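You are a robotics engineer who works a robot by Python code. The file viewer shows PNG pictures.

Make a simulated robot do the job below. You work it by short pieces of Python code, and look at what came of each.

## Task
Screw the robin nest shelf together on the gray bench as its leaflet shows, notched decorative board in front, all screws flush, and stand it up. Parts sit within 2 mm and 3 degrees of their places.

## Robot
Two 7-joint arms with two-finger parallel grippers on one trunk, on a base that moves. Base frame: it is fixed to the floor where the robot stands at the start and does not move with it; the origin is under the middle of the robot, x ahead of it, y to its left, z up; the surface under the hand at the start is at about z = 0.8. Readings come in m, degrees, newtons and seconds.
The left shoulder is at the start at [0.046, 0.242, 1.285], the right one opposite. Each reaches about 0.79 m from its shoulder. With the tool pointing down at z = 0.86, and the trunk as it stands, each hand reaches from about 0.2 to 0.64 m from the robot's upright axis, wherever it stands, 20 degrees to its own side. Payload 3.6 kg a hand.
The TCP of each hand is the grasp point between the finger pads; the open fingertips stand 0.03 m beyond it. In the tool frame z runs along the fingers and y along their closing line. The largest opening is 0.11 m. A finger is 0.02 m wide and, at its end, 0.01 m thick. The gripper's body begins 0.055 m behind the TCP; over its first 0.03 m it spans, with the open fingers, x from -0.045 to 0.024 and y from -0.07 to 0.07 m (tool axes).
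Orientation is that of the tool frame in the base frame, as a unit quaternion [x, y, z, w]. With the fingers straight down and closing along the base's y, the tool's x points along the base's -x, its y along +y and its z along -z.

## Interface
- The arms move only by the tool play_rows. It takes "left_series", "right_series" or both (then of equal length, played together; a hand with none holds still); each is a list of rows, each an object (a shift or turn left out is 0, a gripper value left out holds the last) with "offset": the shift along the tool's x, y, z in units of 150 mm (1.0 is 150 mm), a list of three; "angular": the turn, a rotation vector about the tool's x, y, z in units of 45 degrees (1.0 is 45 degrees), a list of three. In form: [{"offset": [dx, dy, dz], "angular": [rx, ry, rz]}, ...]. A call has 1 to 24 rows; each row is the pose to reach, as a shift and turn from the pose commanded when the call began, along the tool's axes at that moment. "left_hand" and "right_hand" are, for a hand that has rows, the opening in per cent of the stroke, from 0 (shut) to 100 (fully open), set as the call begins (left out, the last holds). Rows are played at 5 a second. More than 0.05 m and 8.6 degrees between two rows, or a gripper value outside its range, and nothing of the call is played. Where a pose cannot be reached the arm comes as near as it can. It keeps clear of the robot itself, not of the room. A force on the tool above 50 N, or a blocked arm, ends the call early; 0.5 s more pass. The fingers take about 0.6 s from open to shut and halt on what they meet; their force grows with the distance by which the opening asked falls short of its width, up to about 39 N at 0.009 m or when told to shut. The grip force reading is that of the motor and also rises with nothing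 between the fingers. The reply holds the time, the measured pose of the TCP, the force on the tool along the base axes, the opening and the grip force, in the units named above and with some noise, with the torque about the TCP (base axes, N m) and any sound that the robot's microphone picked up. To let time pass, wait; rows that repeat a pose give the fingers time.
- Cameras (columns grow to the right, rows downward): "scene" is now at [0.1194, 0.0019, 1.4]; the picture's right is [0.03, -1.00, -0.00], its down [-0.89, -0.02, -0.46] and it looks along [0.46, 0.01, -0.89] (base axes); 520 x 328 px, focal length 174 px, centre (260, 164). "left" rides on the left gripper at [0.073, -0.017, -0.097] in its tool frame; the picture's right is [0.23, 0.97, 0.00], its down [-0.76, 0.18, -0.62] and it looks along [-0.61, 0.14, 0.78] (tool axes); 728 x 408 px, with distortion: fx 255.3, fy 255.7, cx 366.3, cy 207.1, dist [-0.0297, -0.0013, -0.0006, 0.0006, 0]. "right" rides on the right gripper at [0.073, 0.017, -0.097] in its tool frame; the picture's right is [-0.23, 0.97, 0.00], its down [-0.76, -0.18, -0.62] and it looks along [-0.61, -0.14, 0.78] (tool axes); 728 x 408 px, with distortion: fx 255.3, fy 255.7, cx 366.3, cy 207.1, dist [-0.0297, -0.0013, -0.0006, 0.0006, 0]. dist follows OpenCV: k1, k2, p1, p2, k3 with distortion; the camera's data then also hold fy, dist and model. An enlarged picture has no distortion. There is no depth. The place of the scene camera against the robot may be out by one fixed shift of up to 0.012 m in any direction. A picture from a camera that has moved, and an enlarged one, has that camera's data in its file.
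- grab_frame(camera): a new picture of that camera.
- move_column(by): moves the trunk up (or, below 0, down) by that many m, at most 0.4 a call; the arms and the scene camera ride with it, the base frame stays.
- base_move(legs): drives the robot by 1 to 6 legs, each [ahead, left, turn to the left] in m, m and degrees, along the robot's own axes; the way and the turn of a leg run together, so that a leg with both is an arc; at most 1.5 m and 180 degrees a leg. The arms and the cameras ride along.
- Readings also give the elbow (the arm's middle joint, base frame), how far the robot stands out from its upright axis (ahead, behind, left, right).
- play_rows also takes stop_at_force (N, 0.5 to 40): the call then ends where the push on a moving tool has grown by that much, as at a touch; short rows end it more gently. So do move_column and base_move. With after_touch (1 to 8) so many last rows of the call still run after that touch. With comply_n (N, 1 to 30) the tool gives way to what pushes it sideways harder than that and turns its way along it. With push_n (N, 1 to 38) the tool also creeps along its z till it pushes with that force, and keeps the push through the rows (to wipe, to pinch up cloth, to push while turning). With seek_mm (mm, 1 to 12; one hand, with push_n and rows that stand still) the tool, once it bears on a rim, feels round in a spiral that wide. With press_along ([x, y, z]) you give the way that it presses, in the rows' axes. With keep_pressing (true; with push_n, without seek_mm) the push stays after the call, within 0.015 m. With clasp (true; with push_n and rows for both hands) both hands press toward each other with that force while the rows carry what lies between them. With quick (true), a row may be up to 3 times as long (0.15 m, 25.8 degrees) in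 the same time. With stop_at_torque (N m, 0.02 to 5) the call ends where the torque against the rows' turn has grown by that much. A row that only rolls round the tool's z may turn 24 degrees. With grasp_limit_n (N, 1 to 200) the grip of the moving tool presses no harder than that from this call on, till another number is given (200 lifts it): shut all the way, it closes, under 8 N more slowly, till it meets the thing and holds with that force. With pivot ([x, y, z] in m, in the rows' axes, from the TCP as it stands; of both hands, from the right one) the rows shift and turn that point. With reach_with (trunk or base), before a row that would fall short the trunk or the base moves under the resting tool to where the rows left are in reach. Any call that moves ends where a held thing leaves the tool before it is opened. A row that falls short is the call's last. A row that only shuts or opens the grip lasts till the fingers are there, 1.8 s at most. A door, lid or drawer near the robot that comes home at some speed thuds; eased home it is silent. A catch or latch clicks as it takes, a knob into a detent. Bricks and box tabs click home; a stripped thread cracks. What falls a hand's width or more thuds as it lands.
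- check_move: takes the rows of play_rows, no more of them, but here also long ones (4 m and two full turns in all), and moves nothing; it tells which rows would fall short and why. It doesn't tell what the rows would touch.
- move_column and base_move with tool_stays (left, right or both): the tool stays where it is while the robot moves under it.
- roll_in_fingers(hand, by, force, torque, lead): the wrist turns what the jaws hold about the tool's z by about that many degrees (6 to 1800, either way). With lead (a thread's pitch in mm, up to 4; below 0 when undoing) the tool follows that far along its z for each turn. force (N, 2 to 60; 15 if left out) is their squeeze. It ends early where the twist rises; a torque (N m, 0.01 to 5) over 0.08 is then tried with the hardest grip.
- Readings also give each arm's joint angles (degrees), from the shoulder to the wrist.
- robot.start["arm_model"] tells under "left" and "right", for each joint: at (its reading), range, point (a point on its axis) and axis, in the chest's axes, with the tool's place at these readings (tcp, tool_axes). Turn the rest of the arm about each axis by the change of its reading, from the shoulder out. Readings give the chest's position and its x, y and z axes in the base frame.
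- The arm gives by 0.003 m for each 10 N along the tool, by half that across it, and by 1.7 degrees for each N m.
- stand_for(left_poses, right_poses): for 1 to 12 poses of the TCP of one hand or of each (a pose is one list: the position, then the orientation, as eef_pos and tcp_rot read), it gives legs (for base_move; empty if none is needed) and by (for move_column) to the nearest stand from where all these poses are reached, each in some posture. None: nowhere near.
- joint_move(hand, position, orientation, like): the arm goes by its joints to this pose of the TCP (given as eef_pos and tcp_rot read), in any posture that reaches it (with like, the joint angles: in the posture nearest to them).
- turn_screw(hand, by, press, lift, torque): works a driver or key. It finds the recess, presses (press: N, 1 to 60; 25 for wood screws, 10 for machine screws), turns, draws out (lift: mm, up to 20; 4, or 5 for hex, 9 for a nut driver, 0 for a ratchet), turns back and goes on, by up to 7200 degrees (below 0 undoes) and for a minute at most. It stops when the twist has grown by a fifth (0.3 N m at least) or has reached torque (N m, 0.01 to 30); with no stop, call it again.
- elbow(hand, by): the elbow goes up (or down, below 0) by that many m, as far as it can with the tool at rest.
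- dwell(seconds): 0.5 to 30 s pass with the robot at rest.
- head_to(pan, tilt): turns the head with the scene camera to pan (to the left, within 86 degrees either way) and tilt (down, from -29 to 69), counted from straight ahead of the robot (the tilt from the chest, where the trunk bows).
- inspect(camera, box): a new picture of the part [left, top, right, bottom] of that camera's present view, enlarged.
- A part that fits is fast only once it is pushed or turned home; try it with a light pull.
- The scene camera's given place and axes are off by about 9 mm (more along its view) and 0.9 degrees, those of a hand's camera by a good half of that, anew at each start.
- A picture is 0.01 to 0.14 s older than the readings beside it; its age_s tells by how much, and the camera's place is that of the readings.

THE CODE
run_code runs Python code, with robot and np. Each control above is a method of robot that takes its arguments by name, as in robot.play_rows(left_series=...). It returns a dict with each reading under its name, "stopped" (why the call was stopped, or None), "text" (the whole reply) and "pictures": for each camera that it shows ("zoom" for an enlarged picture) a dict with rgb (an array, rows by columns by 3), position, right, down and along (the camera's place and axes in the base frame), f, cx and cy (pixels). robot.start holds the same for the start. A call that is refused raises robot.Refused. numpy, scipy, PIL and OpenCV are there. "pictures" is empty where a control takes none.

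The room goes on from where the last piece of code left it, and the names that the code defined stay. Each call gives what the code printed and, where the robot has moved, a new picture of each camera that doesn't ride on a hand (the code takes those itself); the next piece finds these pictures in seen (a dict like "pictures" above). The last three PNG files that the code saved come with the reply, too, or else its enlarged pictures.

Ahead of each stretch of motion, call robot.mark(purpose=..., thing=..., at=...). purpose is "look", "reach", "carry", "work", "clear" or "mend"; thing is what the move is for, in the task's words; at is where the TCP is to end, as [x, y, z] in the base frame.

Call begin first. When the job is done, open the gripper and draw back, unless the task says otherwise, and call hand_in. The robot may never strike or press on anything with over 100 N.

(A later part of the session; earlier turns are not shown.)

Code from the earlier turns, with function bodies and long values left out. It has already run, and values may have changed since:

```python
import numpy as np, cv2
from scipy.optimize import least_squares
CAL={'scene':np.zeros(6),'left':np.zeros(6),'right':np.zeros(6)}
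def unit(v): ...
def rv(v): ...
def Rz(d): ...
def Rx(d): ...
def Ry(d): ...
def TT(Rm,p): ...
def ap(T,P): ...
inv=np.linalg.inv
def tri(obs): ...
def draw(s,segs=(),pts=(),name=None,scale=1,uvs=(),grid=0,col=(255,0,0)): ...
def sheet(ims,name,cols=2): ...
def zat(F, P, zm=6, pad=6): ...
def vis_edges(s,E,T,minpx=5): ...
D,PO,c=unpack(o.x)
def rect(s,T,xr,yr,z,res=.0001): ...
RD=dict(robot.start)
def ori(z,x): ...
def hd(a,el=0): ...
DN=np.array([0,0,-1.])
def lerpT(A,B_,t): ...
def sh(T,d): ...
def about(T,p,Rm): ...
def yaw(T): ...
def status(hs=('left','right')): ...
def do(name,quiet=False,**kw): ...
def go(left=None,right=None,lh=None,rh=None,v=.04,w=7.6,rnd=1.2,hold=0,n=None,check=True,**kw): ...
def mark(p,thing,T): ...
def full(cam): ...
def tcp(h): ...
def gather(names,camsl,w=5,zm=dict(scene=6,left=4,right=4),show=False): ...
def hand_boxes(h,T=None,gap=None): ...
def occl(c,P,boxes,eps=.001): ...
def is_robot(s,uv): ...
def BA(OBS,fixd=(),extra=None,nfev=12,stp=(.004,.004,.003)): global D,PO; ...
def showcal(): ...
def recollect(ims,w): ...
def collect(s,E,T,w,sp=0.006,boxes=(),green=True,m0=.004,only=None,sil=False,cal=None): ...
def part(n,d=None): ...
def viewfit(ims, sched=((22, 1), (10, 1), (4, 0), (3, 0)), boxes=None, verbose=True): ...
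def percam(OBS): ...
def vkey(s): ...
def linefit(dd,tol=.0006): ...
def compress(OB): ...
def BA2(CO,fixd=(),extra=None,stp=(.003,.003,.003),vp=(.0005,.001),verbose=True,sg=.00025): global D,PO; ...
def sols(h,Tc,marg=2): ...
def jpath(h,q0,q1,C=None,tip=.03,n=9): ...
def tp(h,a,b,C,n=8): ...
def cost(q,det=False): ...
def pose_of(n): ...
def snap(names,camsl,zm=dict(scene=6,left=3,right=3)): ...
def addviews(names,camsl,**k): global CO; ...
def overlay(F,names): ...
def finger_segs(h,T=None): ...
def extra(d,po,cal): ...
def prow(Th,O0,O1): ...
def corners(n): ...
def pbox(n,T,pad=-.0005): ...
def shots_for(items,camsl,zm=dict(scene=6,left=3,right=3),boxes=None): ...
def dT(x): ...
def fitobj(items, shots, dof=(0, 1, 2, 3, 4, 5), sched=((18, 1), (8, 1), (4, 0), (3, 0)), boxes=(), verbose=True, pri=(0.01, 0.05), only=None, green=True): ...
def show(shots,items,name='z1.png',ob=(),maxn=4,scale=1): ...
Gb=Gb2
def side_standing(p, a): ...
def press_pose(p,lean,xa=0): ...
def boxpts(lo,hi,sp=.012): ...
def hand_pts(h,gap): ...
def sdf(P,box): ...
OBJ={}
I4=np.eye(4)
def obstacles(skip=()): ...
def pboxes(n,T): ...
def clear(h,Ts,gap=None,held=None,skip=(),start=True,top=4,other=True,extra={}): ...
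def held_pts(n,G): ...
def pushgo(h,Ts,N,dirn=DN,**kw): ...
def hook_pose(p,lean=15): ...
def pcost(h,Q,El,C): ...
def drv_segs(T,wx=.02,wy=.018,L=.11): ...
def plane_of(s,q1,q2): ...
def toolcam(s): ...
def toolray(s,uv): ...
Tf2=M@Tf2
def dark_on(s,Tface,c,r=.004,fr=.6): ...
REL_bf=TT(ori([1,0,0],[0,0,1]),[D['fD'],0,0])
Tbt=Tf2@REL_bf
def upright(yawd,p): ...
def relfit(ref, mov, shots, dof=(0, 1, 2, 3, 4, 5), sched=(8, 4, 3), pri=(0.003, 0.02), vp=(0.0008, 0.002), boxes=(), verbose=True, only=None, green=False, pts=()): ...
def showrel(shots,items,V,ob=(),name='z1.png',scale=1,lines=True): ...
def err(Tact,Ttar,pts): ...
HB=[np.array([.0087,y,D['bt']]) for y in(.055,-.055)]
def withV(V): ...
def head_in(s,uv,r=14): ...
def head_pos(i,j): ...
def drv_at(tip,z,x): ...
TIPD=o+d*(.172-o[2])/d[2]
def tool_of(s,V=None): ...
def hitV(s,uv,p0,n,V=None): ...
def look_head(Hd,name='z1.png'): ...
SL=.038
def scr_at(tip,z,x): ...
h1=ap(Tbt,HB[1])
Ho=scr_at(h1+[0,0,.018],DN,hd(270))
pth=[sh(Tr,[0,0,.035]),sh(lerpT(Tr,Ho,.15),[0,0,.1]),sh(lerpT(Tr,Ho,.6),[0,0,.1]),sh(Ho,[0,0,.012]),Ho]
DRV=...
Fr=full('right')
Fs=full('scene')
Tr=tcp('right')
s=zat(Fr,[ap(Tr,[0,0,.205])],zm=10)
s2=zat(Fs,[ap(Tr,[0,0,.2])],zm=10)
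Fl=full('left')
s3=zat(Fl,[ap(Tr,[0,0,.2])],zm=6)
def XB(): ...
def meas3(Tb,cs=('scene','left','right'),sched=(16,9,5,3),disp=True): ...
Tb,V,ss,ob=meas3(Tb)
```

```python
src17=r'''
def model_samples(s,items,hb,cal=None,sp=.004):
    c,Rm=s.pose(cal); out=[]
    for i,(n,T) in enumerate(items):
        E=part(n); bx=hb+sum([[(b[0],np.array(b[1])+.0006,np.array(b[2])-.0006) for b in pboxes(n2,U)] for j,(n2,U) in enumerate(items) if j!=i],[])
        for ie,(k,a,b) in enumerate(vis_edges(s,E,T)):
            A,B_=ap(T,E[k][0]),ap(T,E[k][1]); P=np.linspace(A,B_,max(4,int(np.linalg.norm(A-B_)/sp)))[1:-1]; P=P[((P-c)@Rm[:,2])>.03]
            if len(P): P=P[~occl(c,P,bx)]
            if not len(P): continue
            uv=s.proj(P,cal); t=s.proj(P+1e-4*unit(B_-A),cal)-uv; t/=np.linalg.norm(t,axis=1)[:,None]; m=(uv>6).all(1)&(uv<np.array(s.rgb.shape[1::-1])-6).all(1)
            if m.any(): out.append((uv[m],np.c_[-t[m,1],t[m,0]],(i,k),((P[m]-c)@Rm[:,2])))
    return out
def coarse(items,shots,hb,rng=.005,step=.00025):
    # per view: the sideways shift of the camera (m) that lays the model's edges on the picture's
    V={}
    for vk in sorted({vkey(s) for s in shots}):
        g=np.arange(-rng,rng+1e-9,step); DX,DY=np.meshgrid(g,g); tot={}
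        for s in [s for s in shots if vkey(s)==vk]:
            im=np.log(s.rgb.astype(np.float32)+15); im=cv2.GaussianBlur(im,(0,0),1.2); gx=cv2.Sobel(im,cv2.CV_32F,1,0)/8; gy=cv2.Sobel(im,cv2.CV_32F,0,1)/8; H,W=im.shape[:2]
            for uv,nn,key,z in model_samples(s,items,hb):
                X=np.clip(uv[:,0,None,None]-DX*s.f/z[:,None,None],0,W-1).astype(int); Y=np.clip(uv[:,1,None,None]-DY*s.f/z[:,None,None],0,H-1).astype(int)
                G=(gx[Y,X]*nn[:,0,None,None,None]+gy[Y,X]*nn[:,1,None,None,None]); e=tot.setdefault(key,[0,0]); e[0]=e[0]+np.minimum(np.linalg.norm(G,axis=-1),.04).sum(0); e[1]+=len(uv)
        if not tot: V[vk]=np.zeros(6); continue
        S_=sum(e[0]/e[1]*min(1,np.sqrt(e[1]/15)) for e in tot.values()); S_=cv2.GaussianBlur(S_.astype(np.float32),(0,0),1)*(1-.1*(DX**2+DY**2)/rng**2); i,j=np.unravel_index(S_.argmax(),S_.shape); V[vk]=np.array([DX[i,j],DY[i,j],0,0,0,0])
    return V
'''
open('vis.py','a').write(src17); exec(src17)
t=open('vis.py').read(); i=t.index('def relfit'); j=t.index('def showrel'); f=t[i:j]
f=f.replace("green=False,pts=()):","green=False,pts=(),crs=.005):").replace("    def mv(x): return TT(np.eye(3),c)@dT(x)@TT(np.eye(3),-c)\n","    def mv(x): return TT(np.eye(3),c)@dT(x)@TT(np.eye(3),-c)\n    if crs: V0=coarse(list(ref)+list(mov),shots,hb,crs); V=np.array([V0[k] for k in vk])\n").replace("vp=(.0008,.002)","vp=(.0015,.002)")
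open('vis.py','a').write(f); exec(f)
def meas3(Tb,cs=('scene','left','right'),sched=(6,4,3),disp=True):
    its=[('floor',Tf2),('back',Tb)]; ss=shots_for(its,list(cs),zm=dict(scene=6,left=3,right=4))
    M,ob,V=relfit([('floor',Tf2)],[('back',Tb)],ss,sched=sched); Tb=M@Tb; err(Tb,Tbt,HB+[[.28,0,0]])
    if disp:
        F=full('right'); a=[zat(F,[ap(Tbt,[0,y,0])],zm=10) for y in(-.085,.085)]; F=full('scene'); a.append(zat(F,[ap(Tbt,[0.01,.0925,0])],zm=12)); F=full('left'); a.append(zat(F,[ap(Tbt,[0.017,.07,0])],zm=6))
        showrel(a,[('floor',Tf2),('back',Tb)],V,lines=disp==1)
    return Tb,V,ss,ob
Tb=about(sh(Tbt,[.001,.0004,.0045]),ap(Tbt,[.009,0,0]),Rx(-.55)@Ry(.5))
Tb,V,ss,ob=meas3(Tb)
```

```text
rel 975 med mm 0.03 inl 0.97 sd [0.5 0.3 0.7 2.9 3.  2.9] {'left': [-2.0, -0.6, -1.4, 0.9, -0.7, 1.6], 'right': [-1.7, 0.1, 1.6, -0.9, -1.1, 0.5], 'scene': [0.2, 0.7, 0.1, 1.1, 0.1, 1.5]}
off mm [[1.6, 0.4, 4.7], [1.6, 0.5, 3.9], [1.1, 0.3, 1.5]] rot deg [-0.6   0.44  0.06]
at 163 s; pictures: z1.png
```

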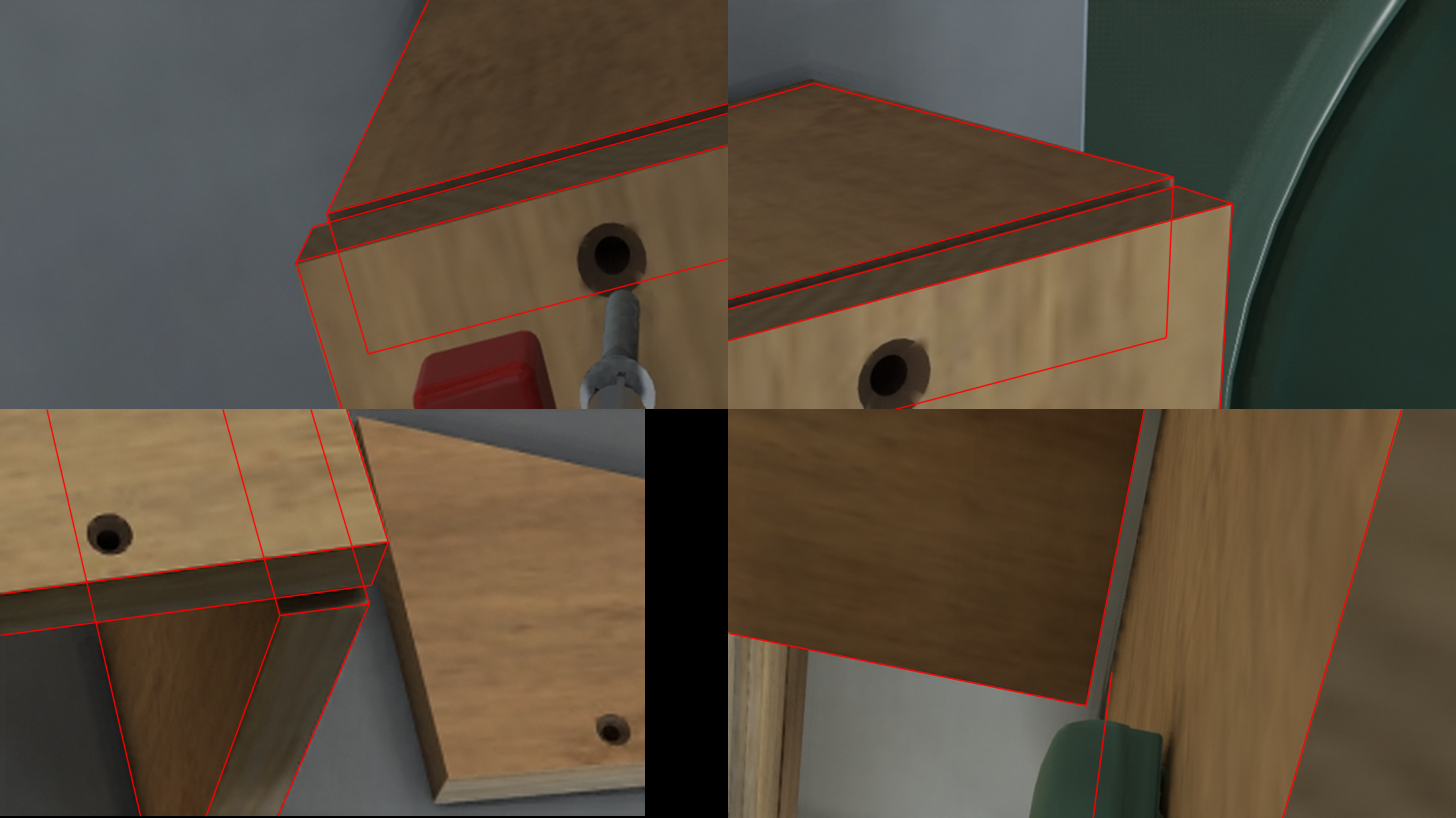

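```python
def nudge(h,Tobj,d,rot=(0,0,0),piv=None,n=3,**kw):
    T=tcp(h); p=T[:3,3] if piv is None else piv; Mv=TT(np.eye(3),d)@about(I4,p,rv(np.radians(rot))); go(**{h:[Mv@T]},n=n,check=False,**kw); return Mv@Tobj
mark('carry','back board',Tbt@inv(Gb))
Tb=nudge('left',Tb,[-.0016,-.0004,-.003],rot=(.3,-.2,0),piv=ap(Tb,[.009,0,0])); status(['left'])
Tb,V,ss,ob=meas3(Tb)
```

```text
l p [0.1386 0.5495 0.1842] z [ 0.005 -1.     0.012] x [ 1.     0.004 -0.009] F [-0.4  0.1 -4.4] M [0.34 0.01 0.  ] gap 0.0173 38.8 q [ 23  33 -38  85 -68  74 -29]
rel 980 med mm 0.04 inl 0.97 sd [0.6 0.3 0.7 3.  3.1 2.9] {'left': [-1.0, -2.1, -1.7, 1.8, -1.1, 1.4], 'right': [-1.8, 0.2, 2.1, -1.1, -1.5, 0.6], 'scene': [0.1, 0.4, 0.2, 0.7, 0.2, 0.6]}
off mm [[0.2, -0.1, 3.0], [0.2, 0.1, 2.1], [-0.3, -0.2, -0.7]] rot deg [-0.68  0.47  0.08]
at 164 s; pictures: scene, z1.png
```

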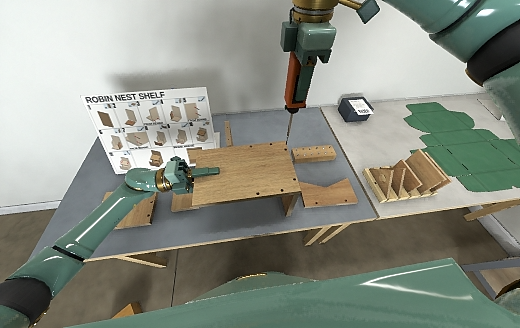

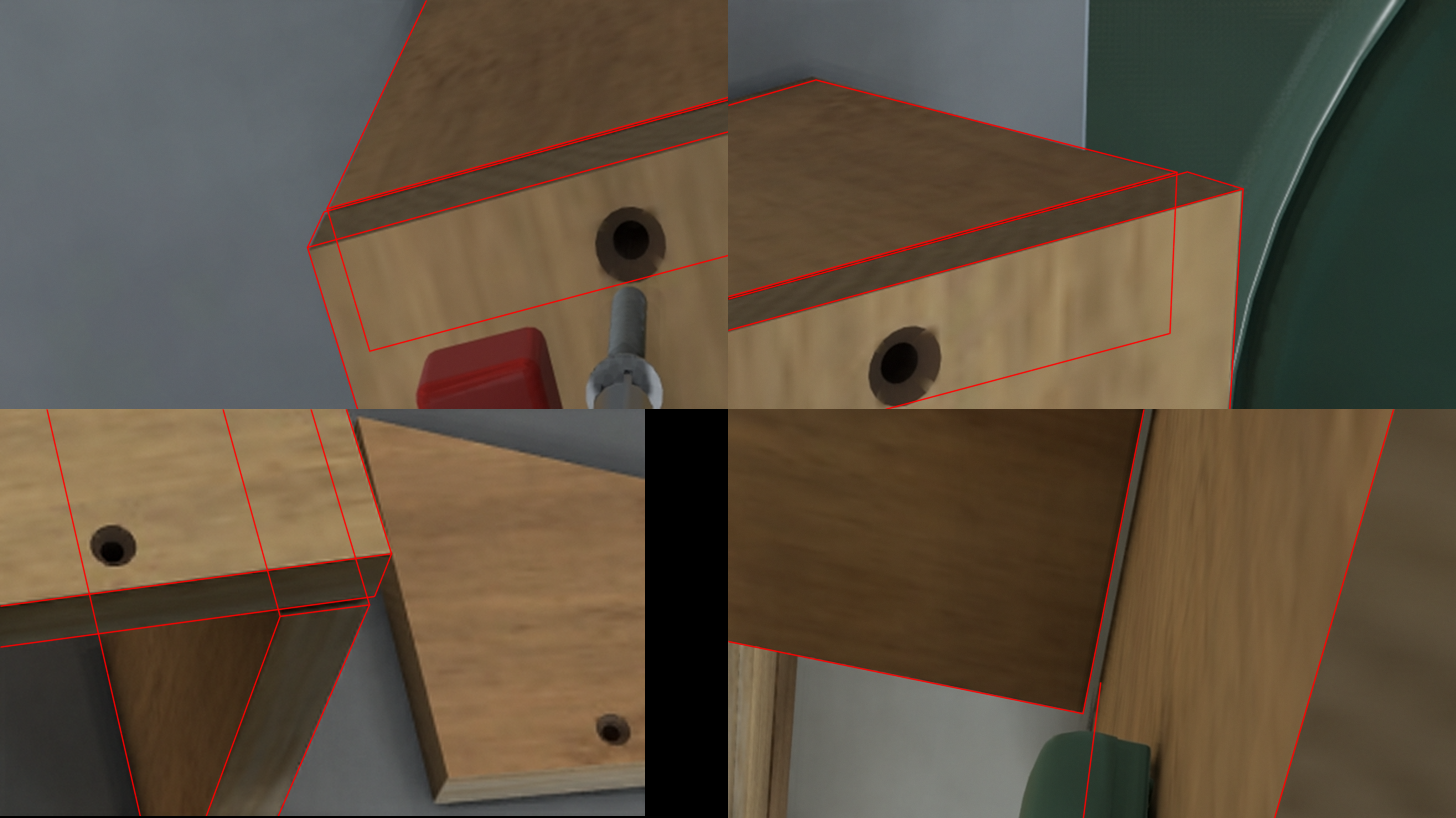

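```python
nudge('left',Tb,[0,0,.0003],rot=(1.2,-.3,0),n=4); status(['left'])
Tb=sh(Tbt,[0,0,.0003]); Tb,V,ss,ob=meas3(Tb)
```

```text
l p [0.1388 0.5484 0.1864] z [ 0.    -1.    -0.002] x [ 1.  0. -0.] F [ 0.4 -0.9 -2.2] M [-0.   -0.03  0.08] gap 0.0173 39.0 q [ 24  34 -38  85 -69  74 -28]
rel 947 med mm 0.03 inl 0.97 sd [0.6 0.3 0.7 3.  3.3 3. ] {'left': [-1.8, -2.1, -2.0, 2.2, -2.0, 0.2], 'right': [-1.7, 0.3, 2.0, -1.3, -1.2, 0.3], 'scene': [-0.1, 0.4, 0.4, 0.5, 0.5, 0.1]}
off mm [[-0.2, 0.4, 0.3], [-0.2, 0.4, 0.1], [0.0, 0.4, 0.4]] rot deg [ 0.05  0.06 -0.04]
at 165 s; pictures: scene, z1.png
```

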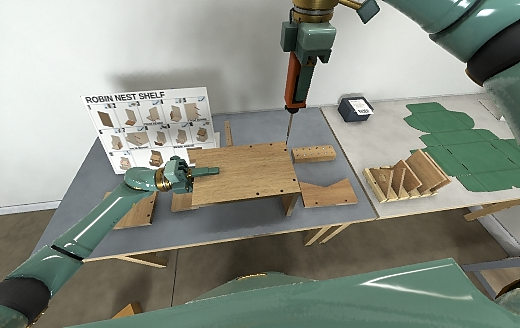

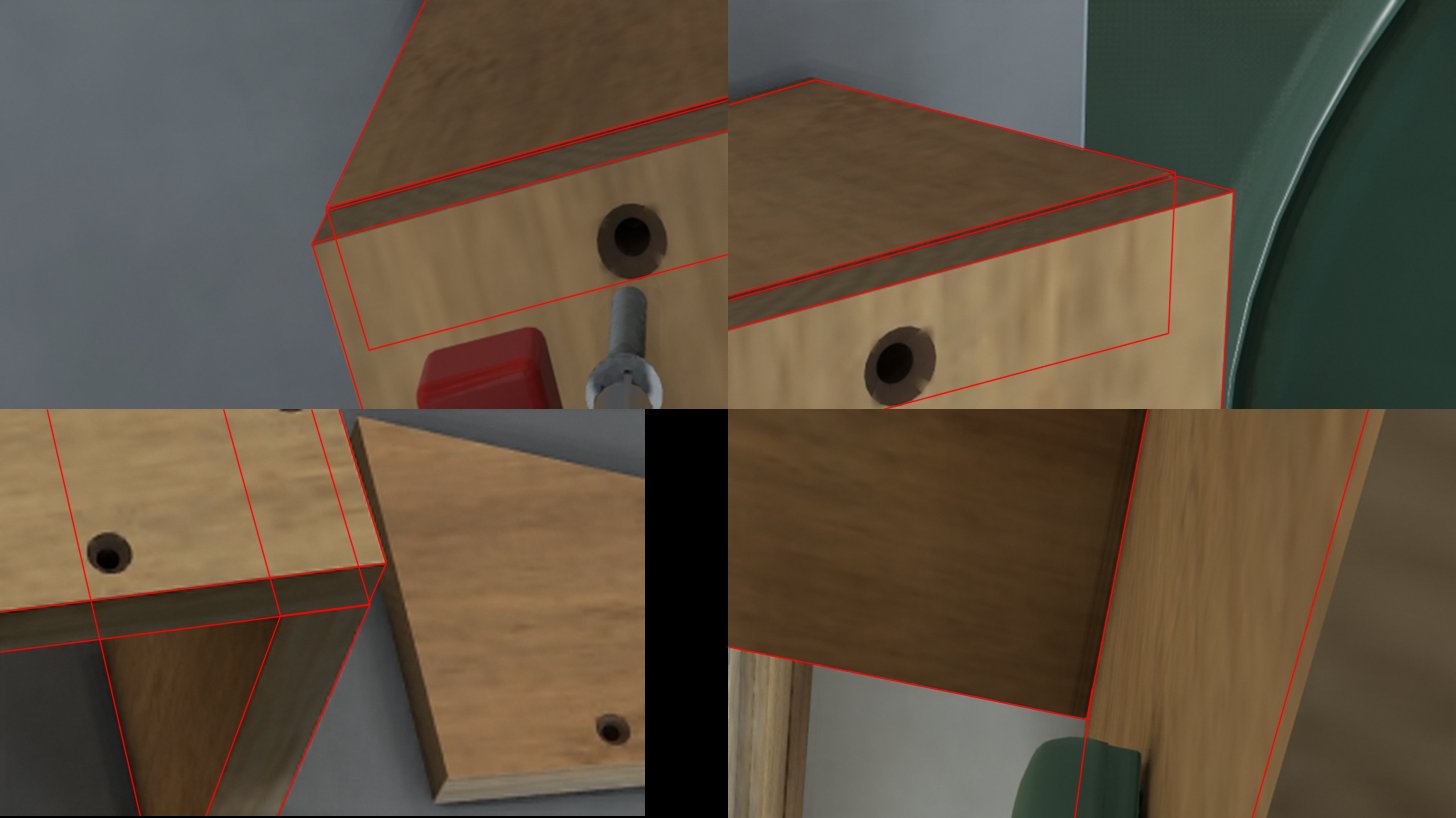

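```python
mark('work','back board',tcp('left'))
nudge('left',Tb,[0,0,-.0003],rot=(1.3,0,0),n=4); status()
Tb,V,ss,ob=meas3(Tb,sched=(5,3),disp=False)
Fr=full('right'); Fs=full('scene'); Tr=tcp('right'); s=zat(Fr,[ap(Tr,[0,0,.205])],zm=14); s2=zat(Fs,[ap(Tr,[0,0,.205])],zm=14)
sheet([draw(s,scale=1),draw(s2,scale=1.24)],'z1.png')
```

```text
l p [0.1397 0.5492 0.1867] z [ 0.004 -1.    -0.003] x [ 1.     0.004 -0.001] F [ 1.5 -0.5  0.3] M [-0.55  0.06  0.03] gap 0.0173 38.5 q [ 23  34 -38  86 -69  73 -28]
r p [0.1953 0.3121 0.4218] z [-0.    -0.003 -1.   ] x [-0.004 -1.     0.003] F [-0.2 -0.4 -3.9] M [ 0.   -0.01  0.  ] gap 0.0421 39.3 q [  98   31  -74   95  148 -138   28]
rel 991 med mm 0.04 inl 0.96 sd [0.6 0.3 0.8 3.1 3.1 3. ] {'left': [-2.5, -1.0, -1.1, 1.4, -2.4, 0.6], 'right': [-1.9, -0.1, 2.4, -1.1, -1.4, 0.6], 'scene': [-0.1, 0.6, 0.8, 0.7, 0.4, 0.3]}
off mm [[-0.3, 0.4, -0.1], [-0.3, 0.3, -0.1], [-0.1, 0.4, 1.0]] rot deg [ 0.23  0.03 -0.04]
at 165 s; pictures: scene, z1.png
```

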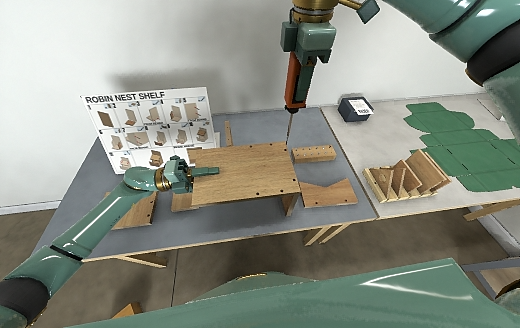

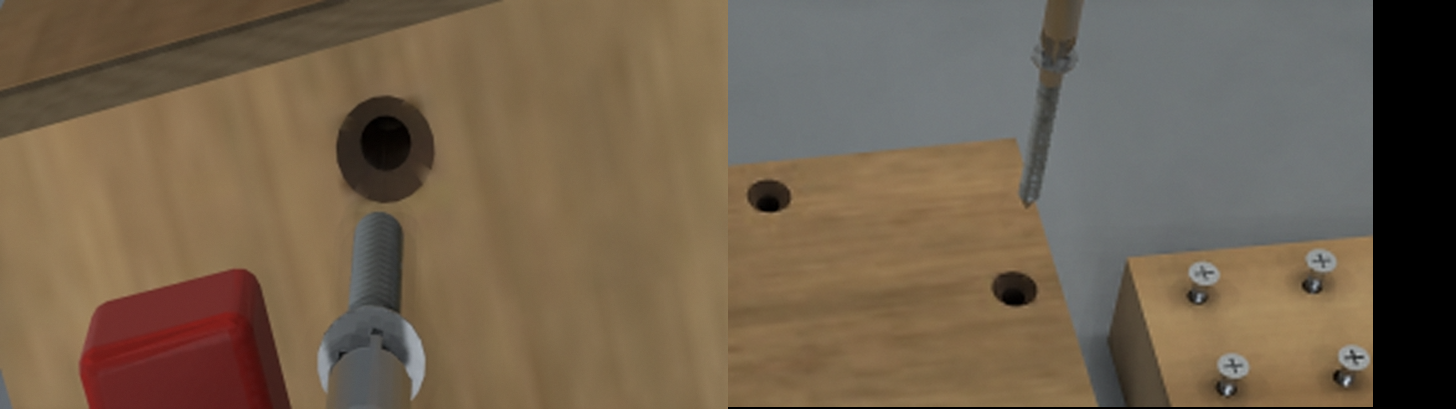

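```python
def triV(obs,V):
    c0=dict(CAL); CAL.update(withV(V))
    try: return tri(obs)
    finally: CAL.update(c0)
def sc_(q): return (np.array(q)-[728,0])/1.24
Pt,e=triV([(s,(380,228)),(s2,sc_((1029,209)))],V); Ph,e2=triV([(s,(385,149)),(s2,sc_((1014,289)))],V); print(Pt,e,Ph,e2,ap(Tb,HB[1]),(Pt-Ph)*1e3)
Tt=tool_of(s,V); STIP=ap(inv(Tt),Pt); print('screw tip in tool',STIP,'dir',unit(STIP-TIPD),Tt[:3,2])
d=Pt-Ph; go(right=[sh(tcp('right'),[-d[0],-d[1]-.0002,.004-d[2]])],v=.008,n=4,check=False); status(['right'])
Fr=full('right'); Fs=full('scene'); Tr=tcp('right'); s=zat(Fr,[ap(Tr,[0,0,.205])],zm=14); s2=zat(Fs,[ap(Tr,[0,0,.205])],zm=14)
sheet([draw(s,scale=1),draw(s2,scale=1.24)],'z1.png')
```

```text
[0.1972 0.3148 0.2133] [0.47, 0.47] [0.1972 0.3144 0.1907] [0.03, 0.03] [0.197  0.3142 0.1907] [ 0.0518  0.4796 22.56  ]
screw tip in tool [-0.0021  0.0005  0.2066] dir [-0.0211  0.0245  0.9995] [ 0.0006 -0.0018 -1.    ]
r p [0.1954 0.3109 0.4011] z [-0.001 -0.    -1.   ] x [ 0.004 -1.     0.   ] F [-0.4  0.  -3.7] M [ 0.01 -0.01 -0.02] gap 0.0421 38.7 q [  95   32  -73   96  145 -137   27]
at 167 s; pictures: scene, z1.png
```

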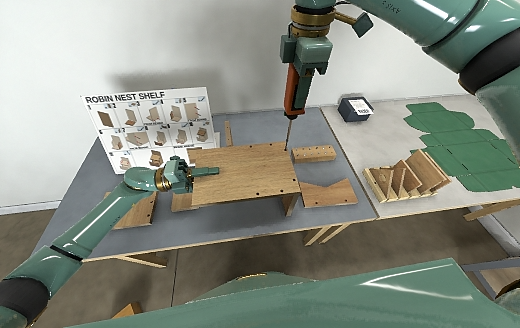

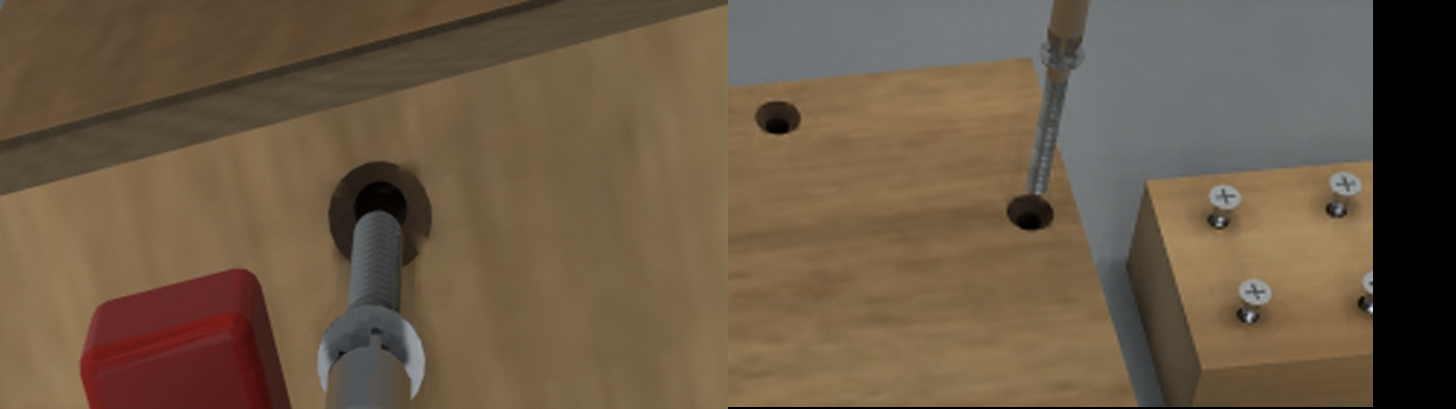

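```python
mark('work','screw',sh(tcp('right'),[0,0,-.038])); Tpre=tcp('right')
r=do('turn_screw',hand='right',by=1440,press=25,lift=12); status(); print((tcp('right')[:3,3]-Tpre[:3,3])*1e3)
Fr=full('right'); Fs=full('scene'); h1=ap(Tb,HB[1]); s=zat(Fr,[h1],zm=8); s2=zat(Fs,[h1+[0,0,.01]],zm=12); s3=zat(Fs,[ap(Tbt,[0.01,.0925,0])],zm=12); sheet([s.rgb,draw(s2,scale=1.24),draw(s3,scale=1.24)],'z1.png')
```

```text
[turn_screw] t=197.7 STOP: the driver has come to a stand: the screw is home, or wants a harder push turned: 0.0 | stopped: the driver has come to a stand: the screw is home, or wants a harder push
l p [0.1405 0.5476 0.1859] z [ 0.003 -1.    -0.006] x [1.    0.003 0.002] F [-1.  -0.3 -0.6] M [-0.62  0.04  0.01] gap 0.0173 39.3 q [ 24  34 -38  86 -69  73 -28]
r p [0.1966 0.3127 0.3627] z [-0.005 -0.016 -1.   ] x [ 0.026 -1.     0.016] F [ 0.7  0.7 -3.3] M [-0.04 -0.09  0.  ] gap 0.0421 38.7 q [  91   32  -74   98  138 -133   23]
[  1.1838   1.7952 -38.3836]
at 198 s; pictures: scene, z1.png
```

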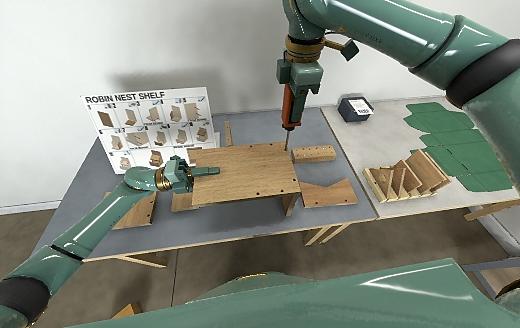

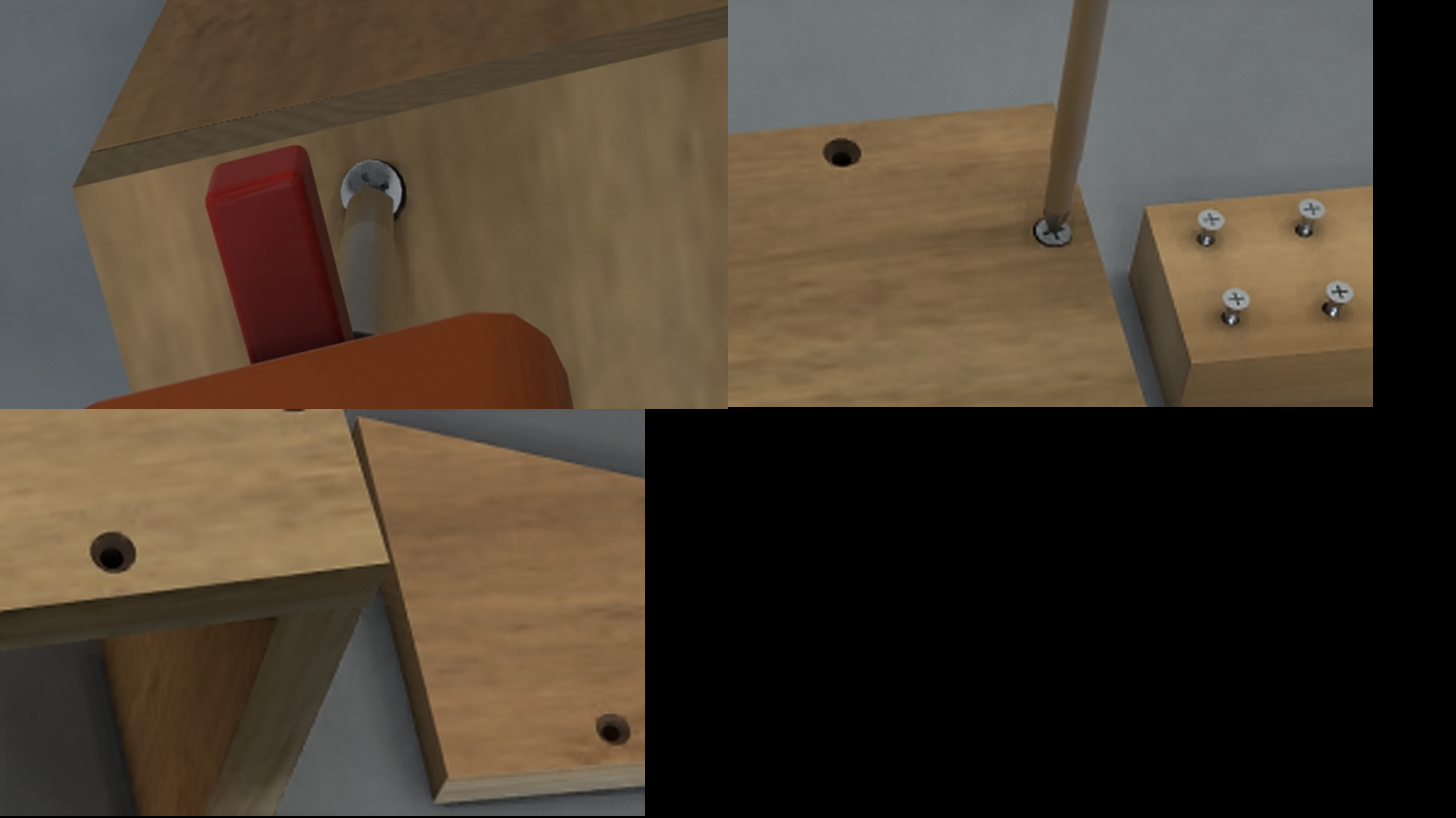

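```python
def XB(): return [(tcp('right'),[-.026,-.025,-.05],[.04,.025,.1]),(tcp('right'),[-.008,-.007,.1],[.006,.007,.175])]
its=[('floor',Tf2),('back',Tb)]; ss=shots_for(its,['scene','left','right'],zm=dict(scene=6,left=3,right=4))
M,ob,V=relfit([('back',Tb)],[('floor',Tf2)],ss,sched=(10,6,4,3)); Tf3=M@Tf2
PH=[np.array([D['fD'],y,.0087]) for y in(-.055,.055)]
err(Tf3,Tb@inv(REL_bf),PH+[[0,0,.0087]])
F=full('right'); a=[zat(F,[ap(Tbt,[0,y,0])],zm=10) for y in(-.085,.085)]; F=full('scene'); a.append(zat(F,[ap(Tbt,[0.01,.0925,0])],zm=16)); a.append(zat(F,[h1],zm=30))
showrel(a,[('floor',Tf3),('back',Tb)],V); showrel(a,[],V,name='z2.png',lines=False)
```

```text
rel 845 med mm 0.04 inl 0.97 sd [1.1 0.6 1.3 3.7 4.3 7.2] {'left': [-1.1, -1.0, -1.5, 1.0, -0.8, -0.7], 'right': [-1.5, 1.2, 1.8, 0.1, -0.3, -0.9], 'scene': [-0.6, 0.8, 0.4, 0.6, -0.2, -0.2]}
off mm [[1.5, 0.0, 0.4], [1.5, -0.3, 0.4], [1.5, -0.5, 0.4]] rot deg [-0.11 -0.01 -0.18]
at 198 s; pictures: z1.png, z2.png
```

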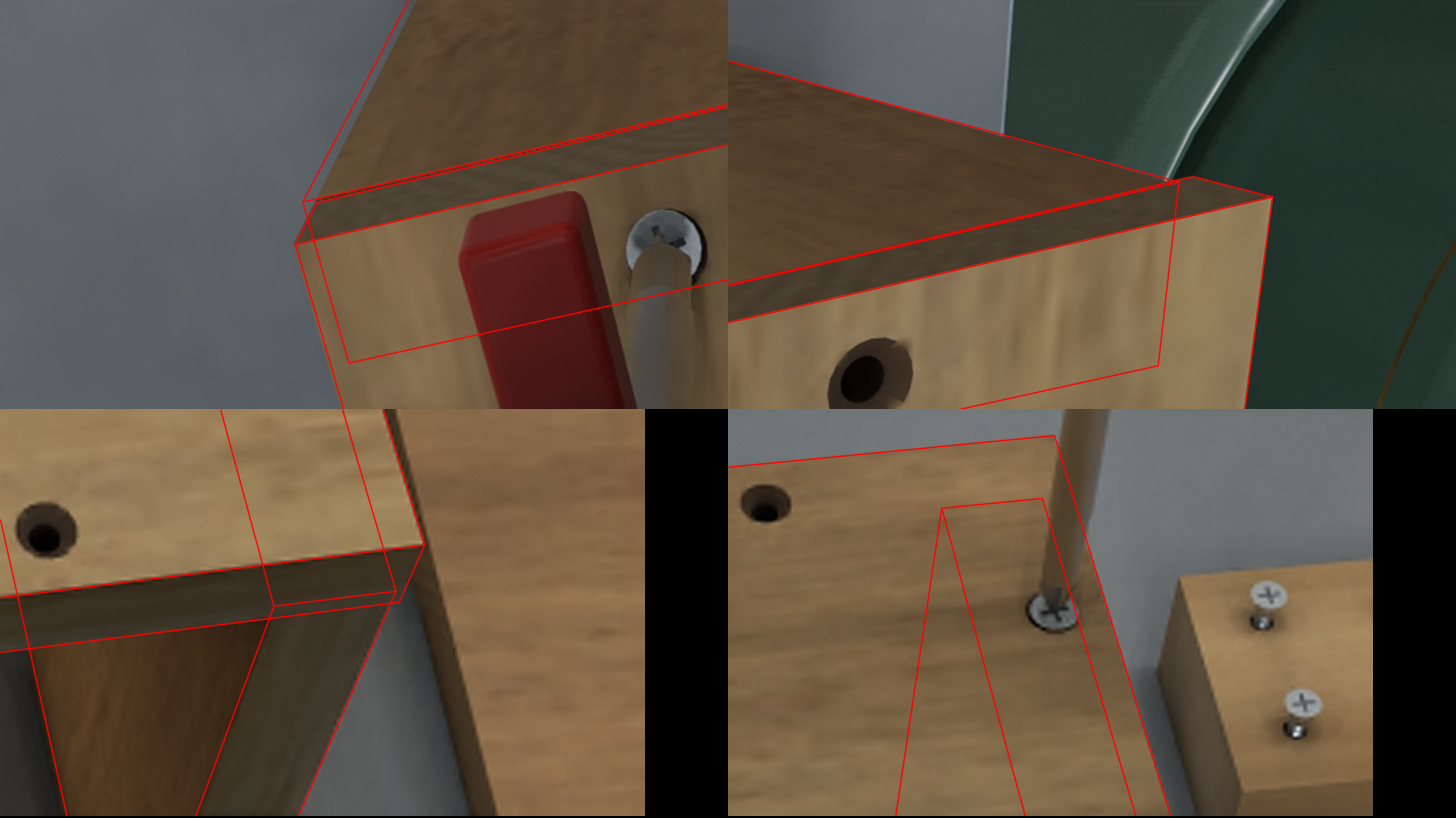

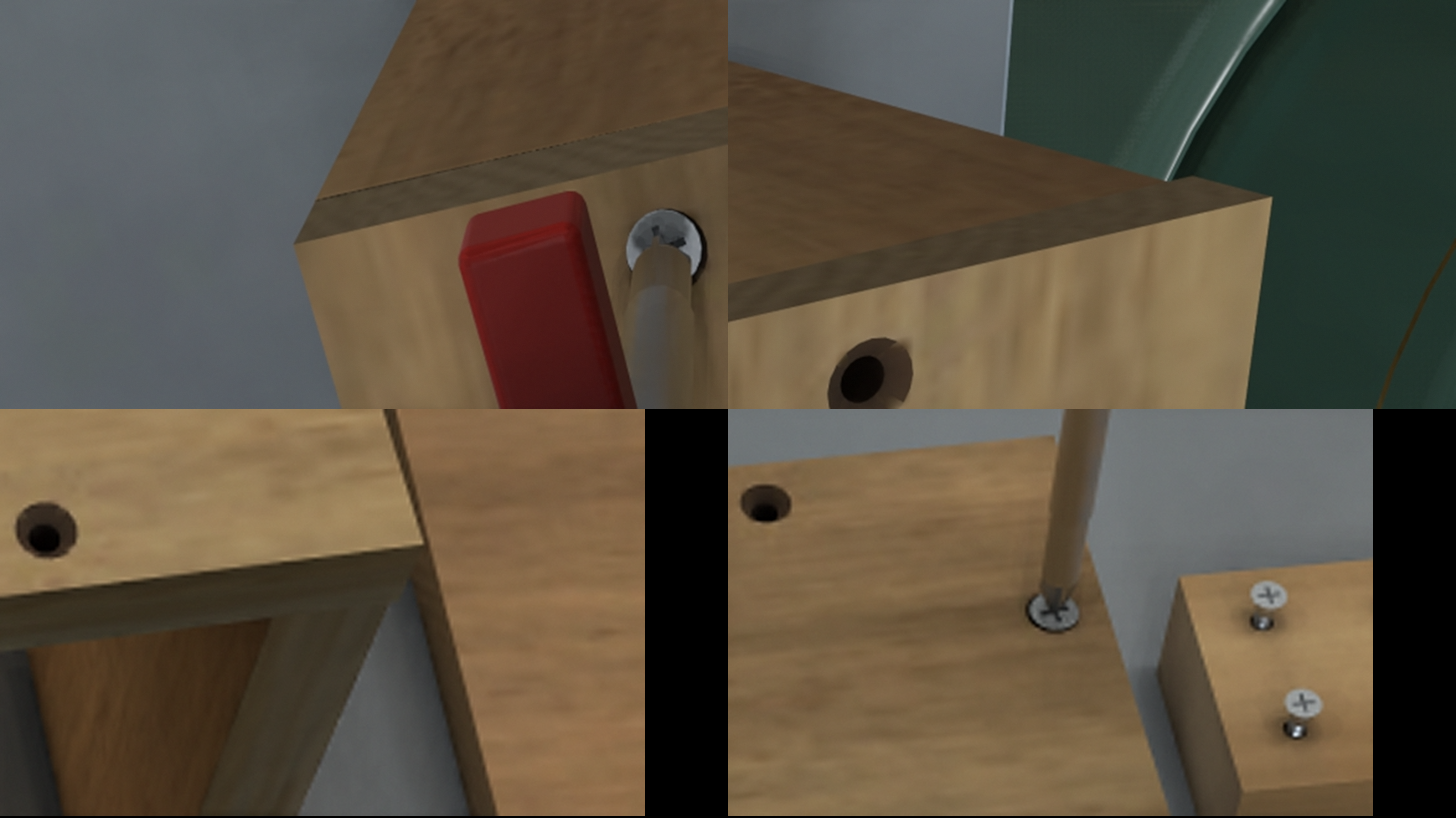

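```python
for ang in (-.5,-.9):
    T0f=about(Tb@inv(REL_bf),ap(Tb,HB[1]),Rz(ang))
    M,ob,V=relfit([('back',Tb)],[('floor',T0f)],ss,sched=(5,4,3),pri=(.0005,.01)); Tf3=M@T0f; err(Tf3,Tb@inv(REL_bf),PH+[[0,0,.0087]])
showrel(a,[('floor',Tf3),('back',Tb)],V,ob=ob)
g={}
for o in ob: g.setdefault((o[0].cam,o[1],o[2]),0); g[o[0].cam,o[1],o[2]]+=len(o[3])
print(g)
```

```text
rel 977 med mm 0.04 inl 0.98 sd [0.5 0.4 0.6 3.3 3.6 5.5] {'left': [-2.2, 0.3, -2.0, 0.8, 0.6, -0.8], 'right': [-1.5, 1.0, 1.7, -1.0, -0.5, -0.9], 'scene': [-0.5, 0.7, 0.4, 0.5, -0.3, -0.1]}
off mm [[0.4, 0.4, -0.1], [0.4, -0.1, -0.1], [0.3, 0.4, -0.1]] rot deg [ 0.07  0.02 -0.26]
rel 979 med mm 0.04 inl 0.98 sd [0.5 0.4 0.6 3.3 3.6 5.6] {'left': [-2.2, 0.3, -2.0, 0.7, 0.6, -0.8], 'right': [-1.5, 0.9, 1.7, -1.2, -0.6, -0.9], 'scene': [-0.5, 0.7, 0.4, 0.5, -0.3, -0.1]}
off mm [[0.3, 0.5, -0.1], [0.3, -0.0, -0.2], [0.2, 0.4, -0.1]] rot deg [ 0.07  0.03 -0.27]
{('scene', 'back', 0): 117, ('scene', 'back', 1): 44, ('scene', 'back', 2): 112, ('scene', 'back', 6): 105, ('scene', 'back', 10): 4, ('scene', 'back', 3): 55, ('scene', 'back', 11): 2, ('left', 'back', 5): 36, ('left', 'back', 1): 21, ('right', 'back', 2): 50, ('right', 'back', 3): 29, ('right', 'back', 7): 22, ('right', 'back', 11): 3, ('scene', 'floor', 0): 43, ('scene', 'floor', 4): 43, ('scene', 'floor', 8): 4, ('left', 'floor', 0): 75, ('left', 'floor', 1): 107, ('left', 'floor', 3): 43, ('right', 'floor', 4): 43, ('right', 'floor', 5): 21}
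at 198 s; pictures: z1.png
```

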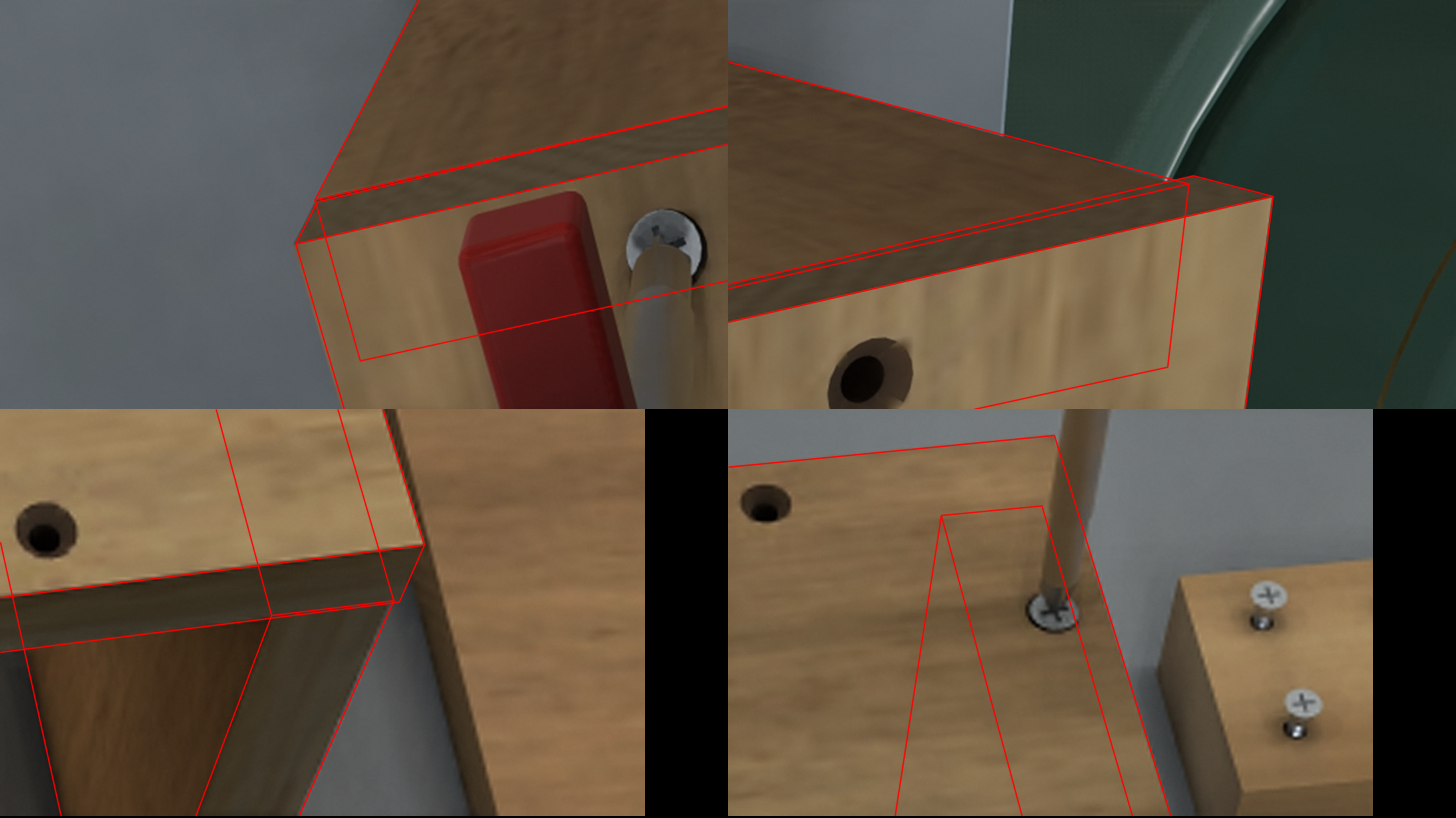

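```python
src18=r'''
def gray_disc(s,Tpl,V,r=.009):
    # middle of a bright grey screw head on plane Tpl (origin near the head)
    c0=dict(CAL); CAL.update(withV(V))
    try: im,xs,ys=rect(s,Tpl,(-r,r),(-r,r),0)
    finally: CAL.update(c0)
    f=cv2.GaussianBlur(im.astype(np.float32),(0,0),1); g=(f[...,2]+5)/(f[...,0]+5); bg=np.median(g); top=np.percentile(g,92)
    m=((g>(bg+top)/2)&(f.mean(2)>70)).astype(np.uint8); m=cv2.morphologyEx(m,cv2.MORPH_CLOSE,np.ones((11,11))); m=cv2.morphologyEx(m,cv2.MORPH_OPEN,np.ones((7,7)))
    n,lab,st,ce=cv2.connectedComponentsWithStats(m); i=1+np.argmin(np.linalg.norm(ce[1:]-len(xs)/2,axis=1)+1e3*(st[1:,4]<1500))
    cs=max(cv2.findContours((lab==i).astype(np.uint8),cv2.RETR_EXTERNAL,cv2.CHAIN_APPROX_NONE)[0],key=len)[:,0]*1e-4+[xs[0],ys[0]]
    o=least_squares(lambda x:np.linalg.norm(cs-x,axis=1)-.004,ce[i]*1e-4+[xs[0],ys[0]],loss='cauchy',f_scale=.0001)
    return ap(Tpl,[o.x[0],o.x[1],0]),float(np.mean(np.abs(o.fun)<.0003))
def look_head(Hd,name='z1.png'):
    Fr=full('right'); Tk=OBJ['block']; sr=zat(Fr,ap(Tk,corners('block')),zm=4)
    Mk,obk,Vk=relfit([('block',Tk)],[('block',sh(Tk,[0,0,5]))],[sr],verbose=False,sched=(5,3))
    s=zat(Fr,[Hd],zm=8); Ph,q=gray_disc(s,TT(np.eye(3),[Hd[0],Hd[1],.0426]),Vk); Pt=ap(tool_of(s,Vk),TIPD)
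    print('head',Ph,'q %.2f'%q,'tip-head mm',((Pt-Ph)*1e3).round(1))
    if name: draw(s,uvs=[s.proj(Ph,withV(Vk)),s.proj(Pt,withV(Vk))],name=name)
    return Pt-Ph,q
def head_pos(i,j): return ap(OBJ['block'],[.0145+.03*i,.0152+.03*j,.0426])
'''
open('mot.py','a').write(src18); exec(src18)
Tf2=Tf3; OBJ['floor']=Tf2; OBJ['back']=Tb; Tbt=Tf2@REL_bf
Hd=head_pos(1,0); Pk=drv_at(Hd+[0,0,.024],DN,hd(270)); Tr=tcp('right')
pth=[sh(Tr,[0,0,.025]),sh(lerpT(Tr,Pk,.45),[0,0,.075]),sh(Pk,[0,0,.03]),Pk]; DRV0={**DRV,'bit':np.c_[np.zeros((12,2)),np.linspace(.09,.172,12)]}
clear('right',pth,held=DRV0); mark('reach','screw',Pk); go(right=pth,rnd=.8); status(['right'])
dd,q=look_head(Hd)
Fs=full('scene'); draw(zat(Fs,[h1],zm=30),name='z2.png')
```

```text
clear r ['bit-back -0@0.00', 'bit-floor 18@0.00', 'bit-block 33@0.97', 'bit-bench 67@0.97']
r p [0.3131 0.072  0.2399] z [-0.007 -0.002 -1.   ] x [ 0.002 -1.     0.002] F [ 0.5  0.5 -2.8] M [0.02 0.   0.  ] gap 0.0421 39.5 q [  71   36  -51   54  102 -122  -38]
head [0.3127 0.0705 0.0426] q 1.00 tip-head mm [-0.4  2.6 25.3]
at 200 s; pictures: scene, z1.png, z2.png
```

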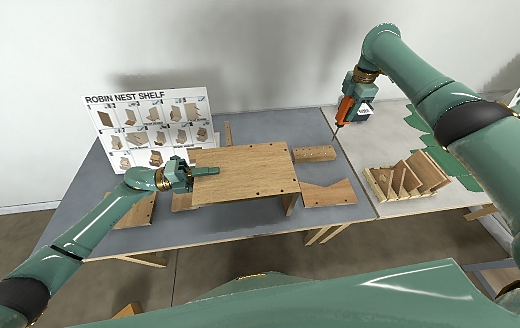

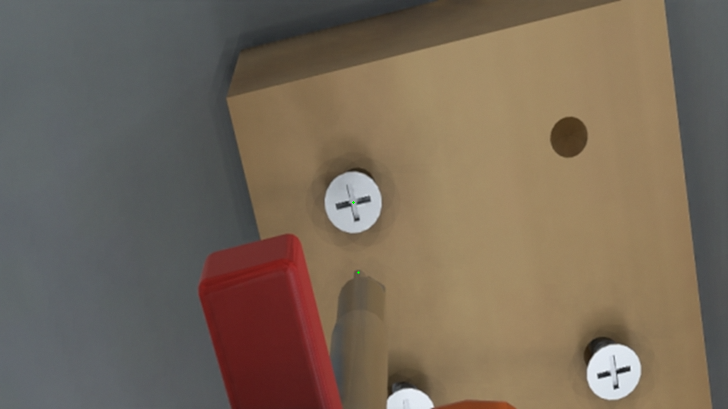

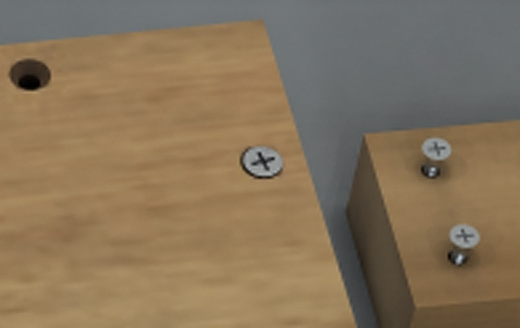

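```python
def pick(dd):
    go(right=[sh(tcp('right'),[-dd[0],-dd[1],.006-dd[2]])],v=.008,n=4,check=False); T0=tcp('right'); mark('work','screw',T0); t0=RD['time_s']
    r=do('turn_screw',hand='right',by=360,press=6,lift=20); T1=tcp('right'); print('moved',((T1[:3,3]-T0[:3,3])*1e3).round(1),'roll %.0f'%(yaw(T1)-yaw(T0)),'t %.0f'%(RD['time_s']-t0)); status(['right'])
    Fr=full('right'); draw(zat(Fr,[ap(T1,[0,0,.185])],zm=8),name='z1.png'); return r
r=pick(dd)
```

```text
[turn_screw] t=241.2   turned: 0.0
moved [ 0.8  4.2 11.1] roll -66 t 40
r p [0.3139 0.071  0.2317] z [-0.009 -0.013 -1.   ] x [-0.913 -0.408  0.014] F [-0.3  0.  -3.4] M [-0.03 -0.02  0.  ] gap 0.0421 39.2 q [  71   36  -53   54  102 -120   27]
at 241 s; pictures: scene, z1.png
```

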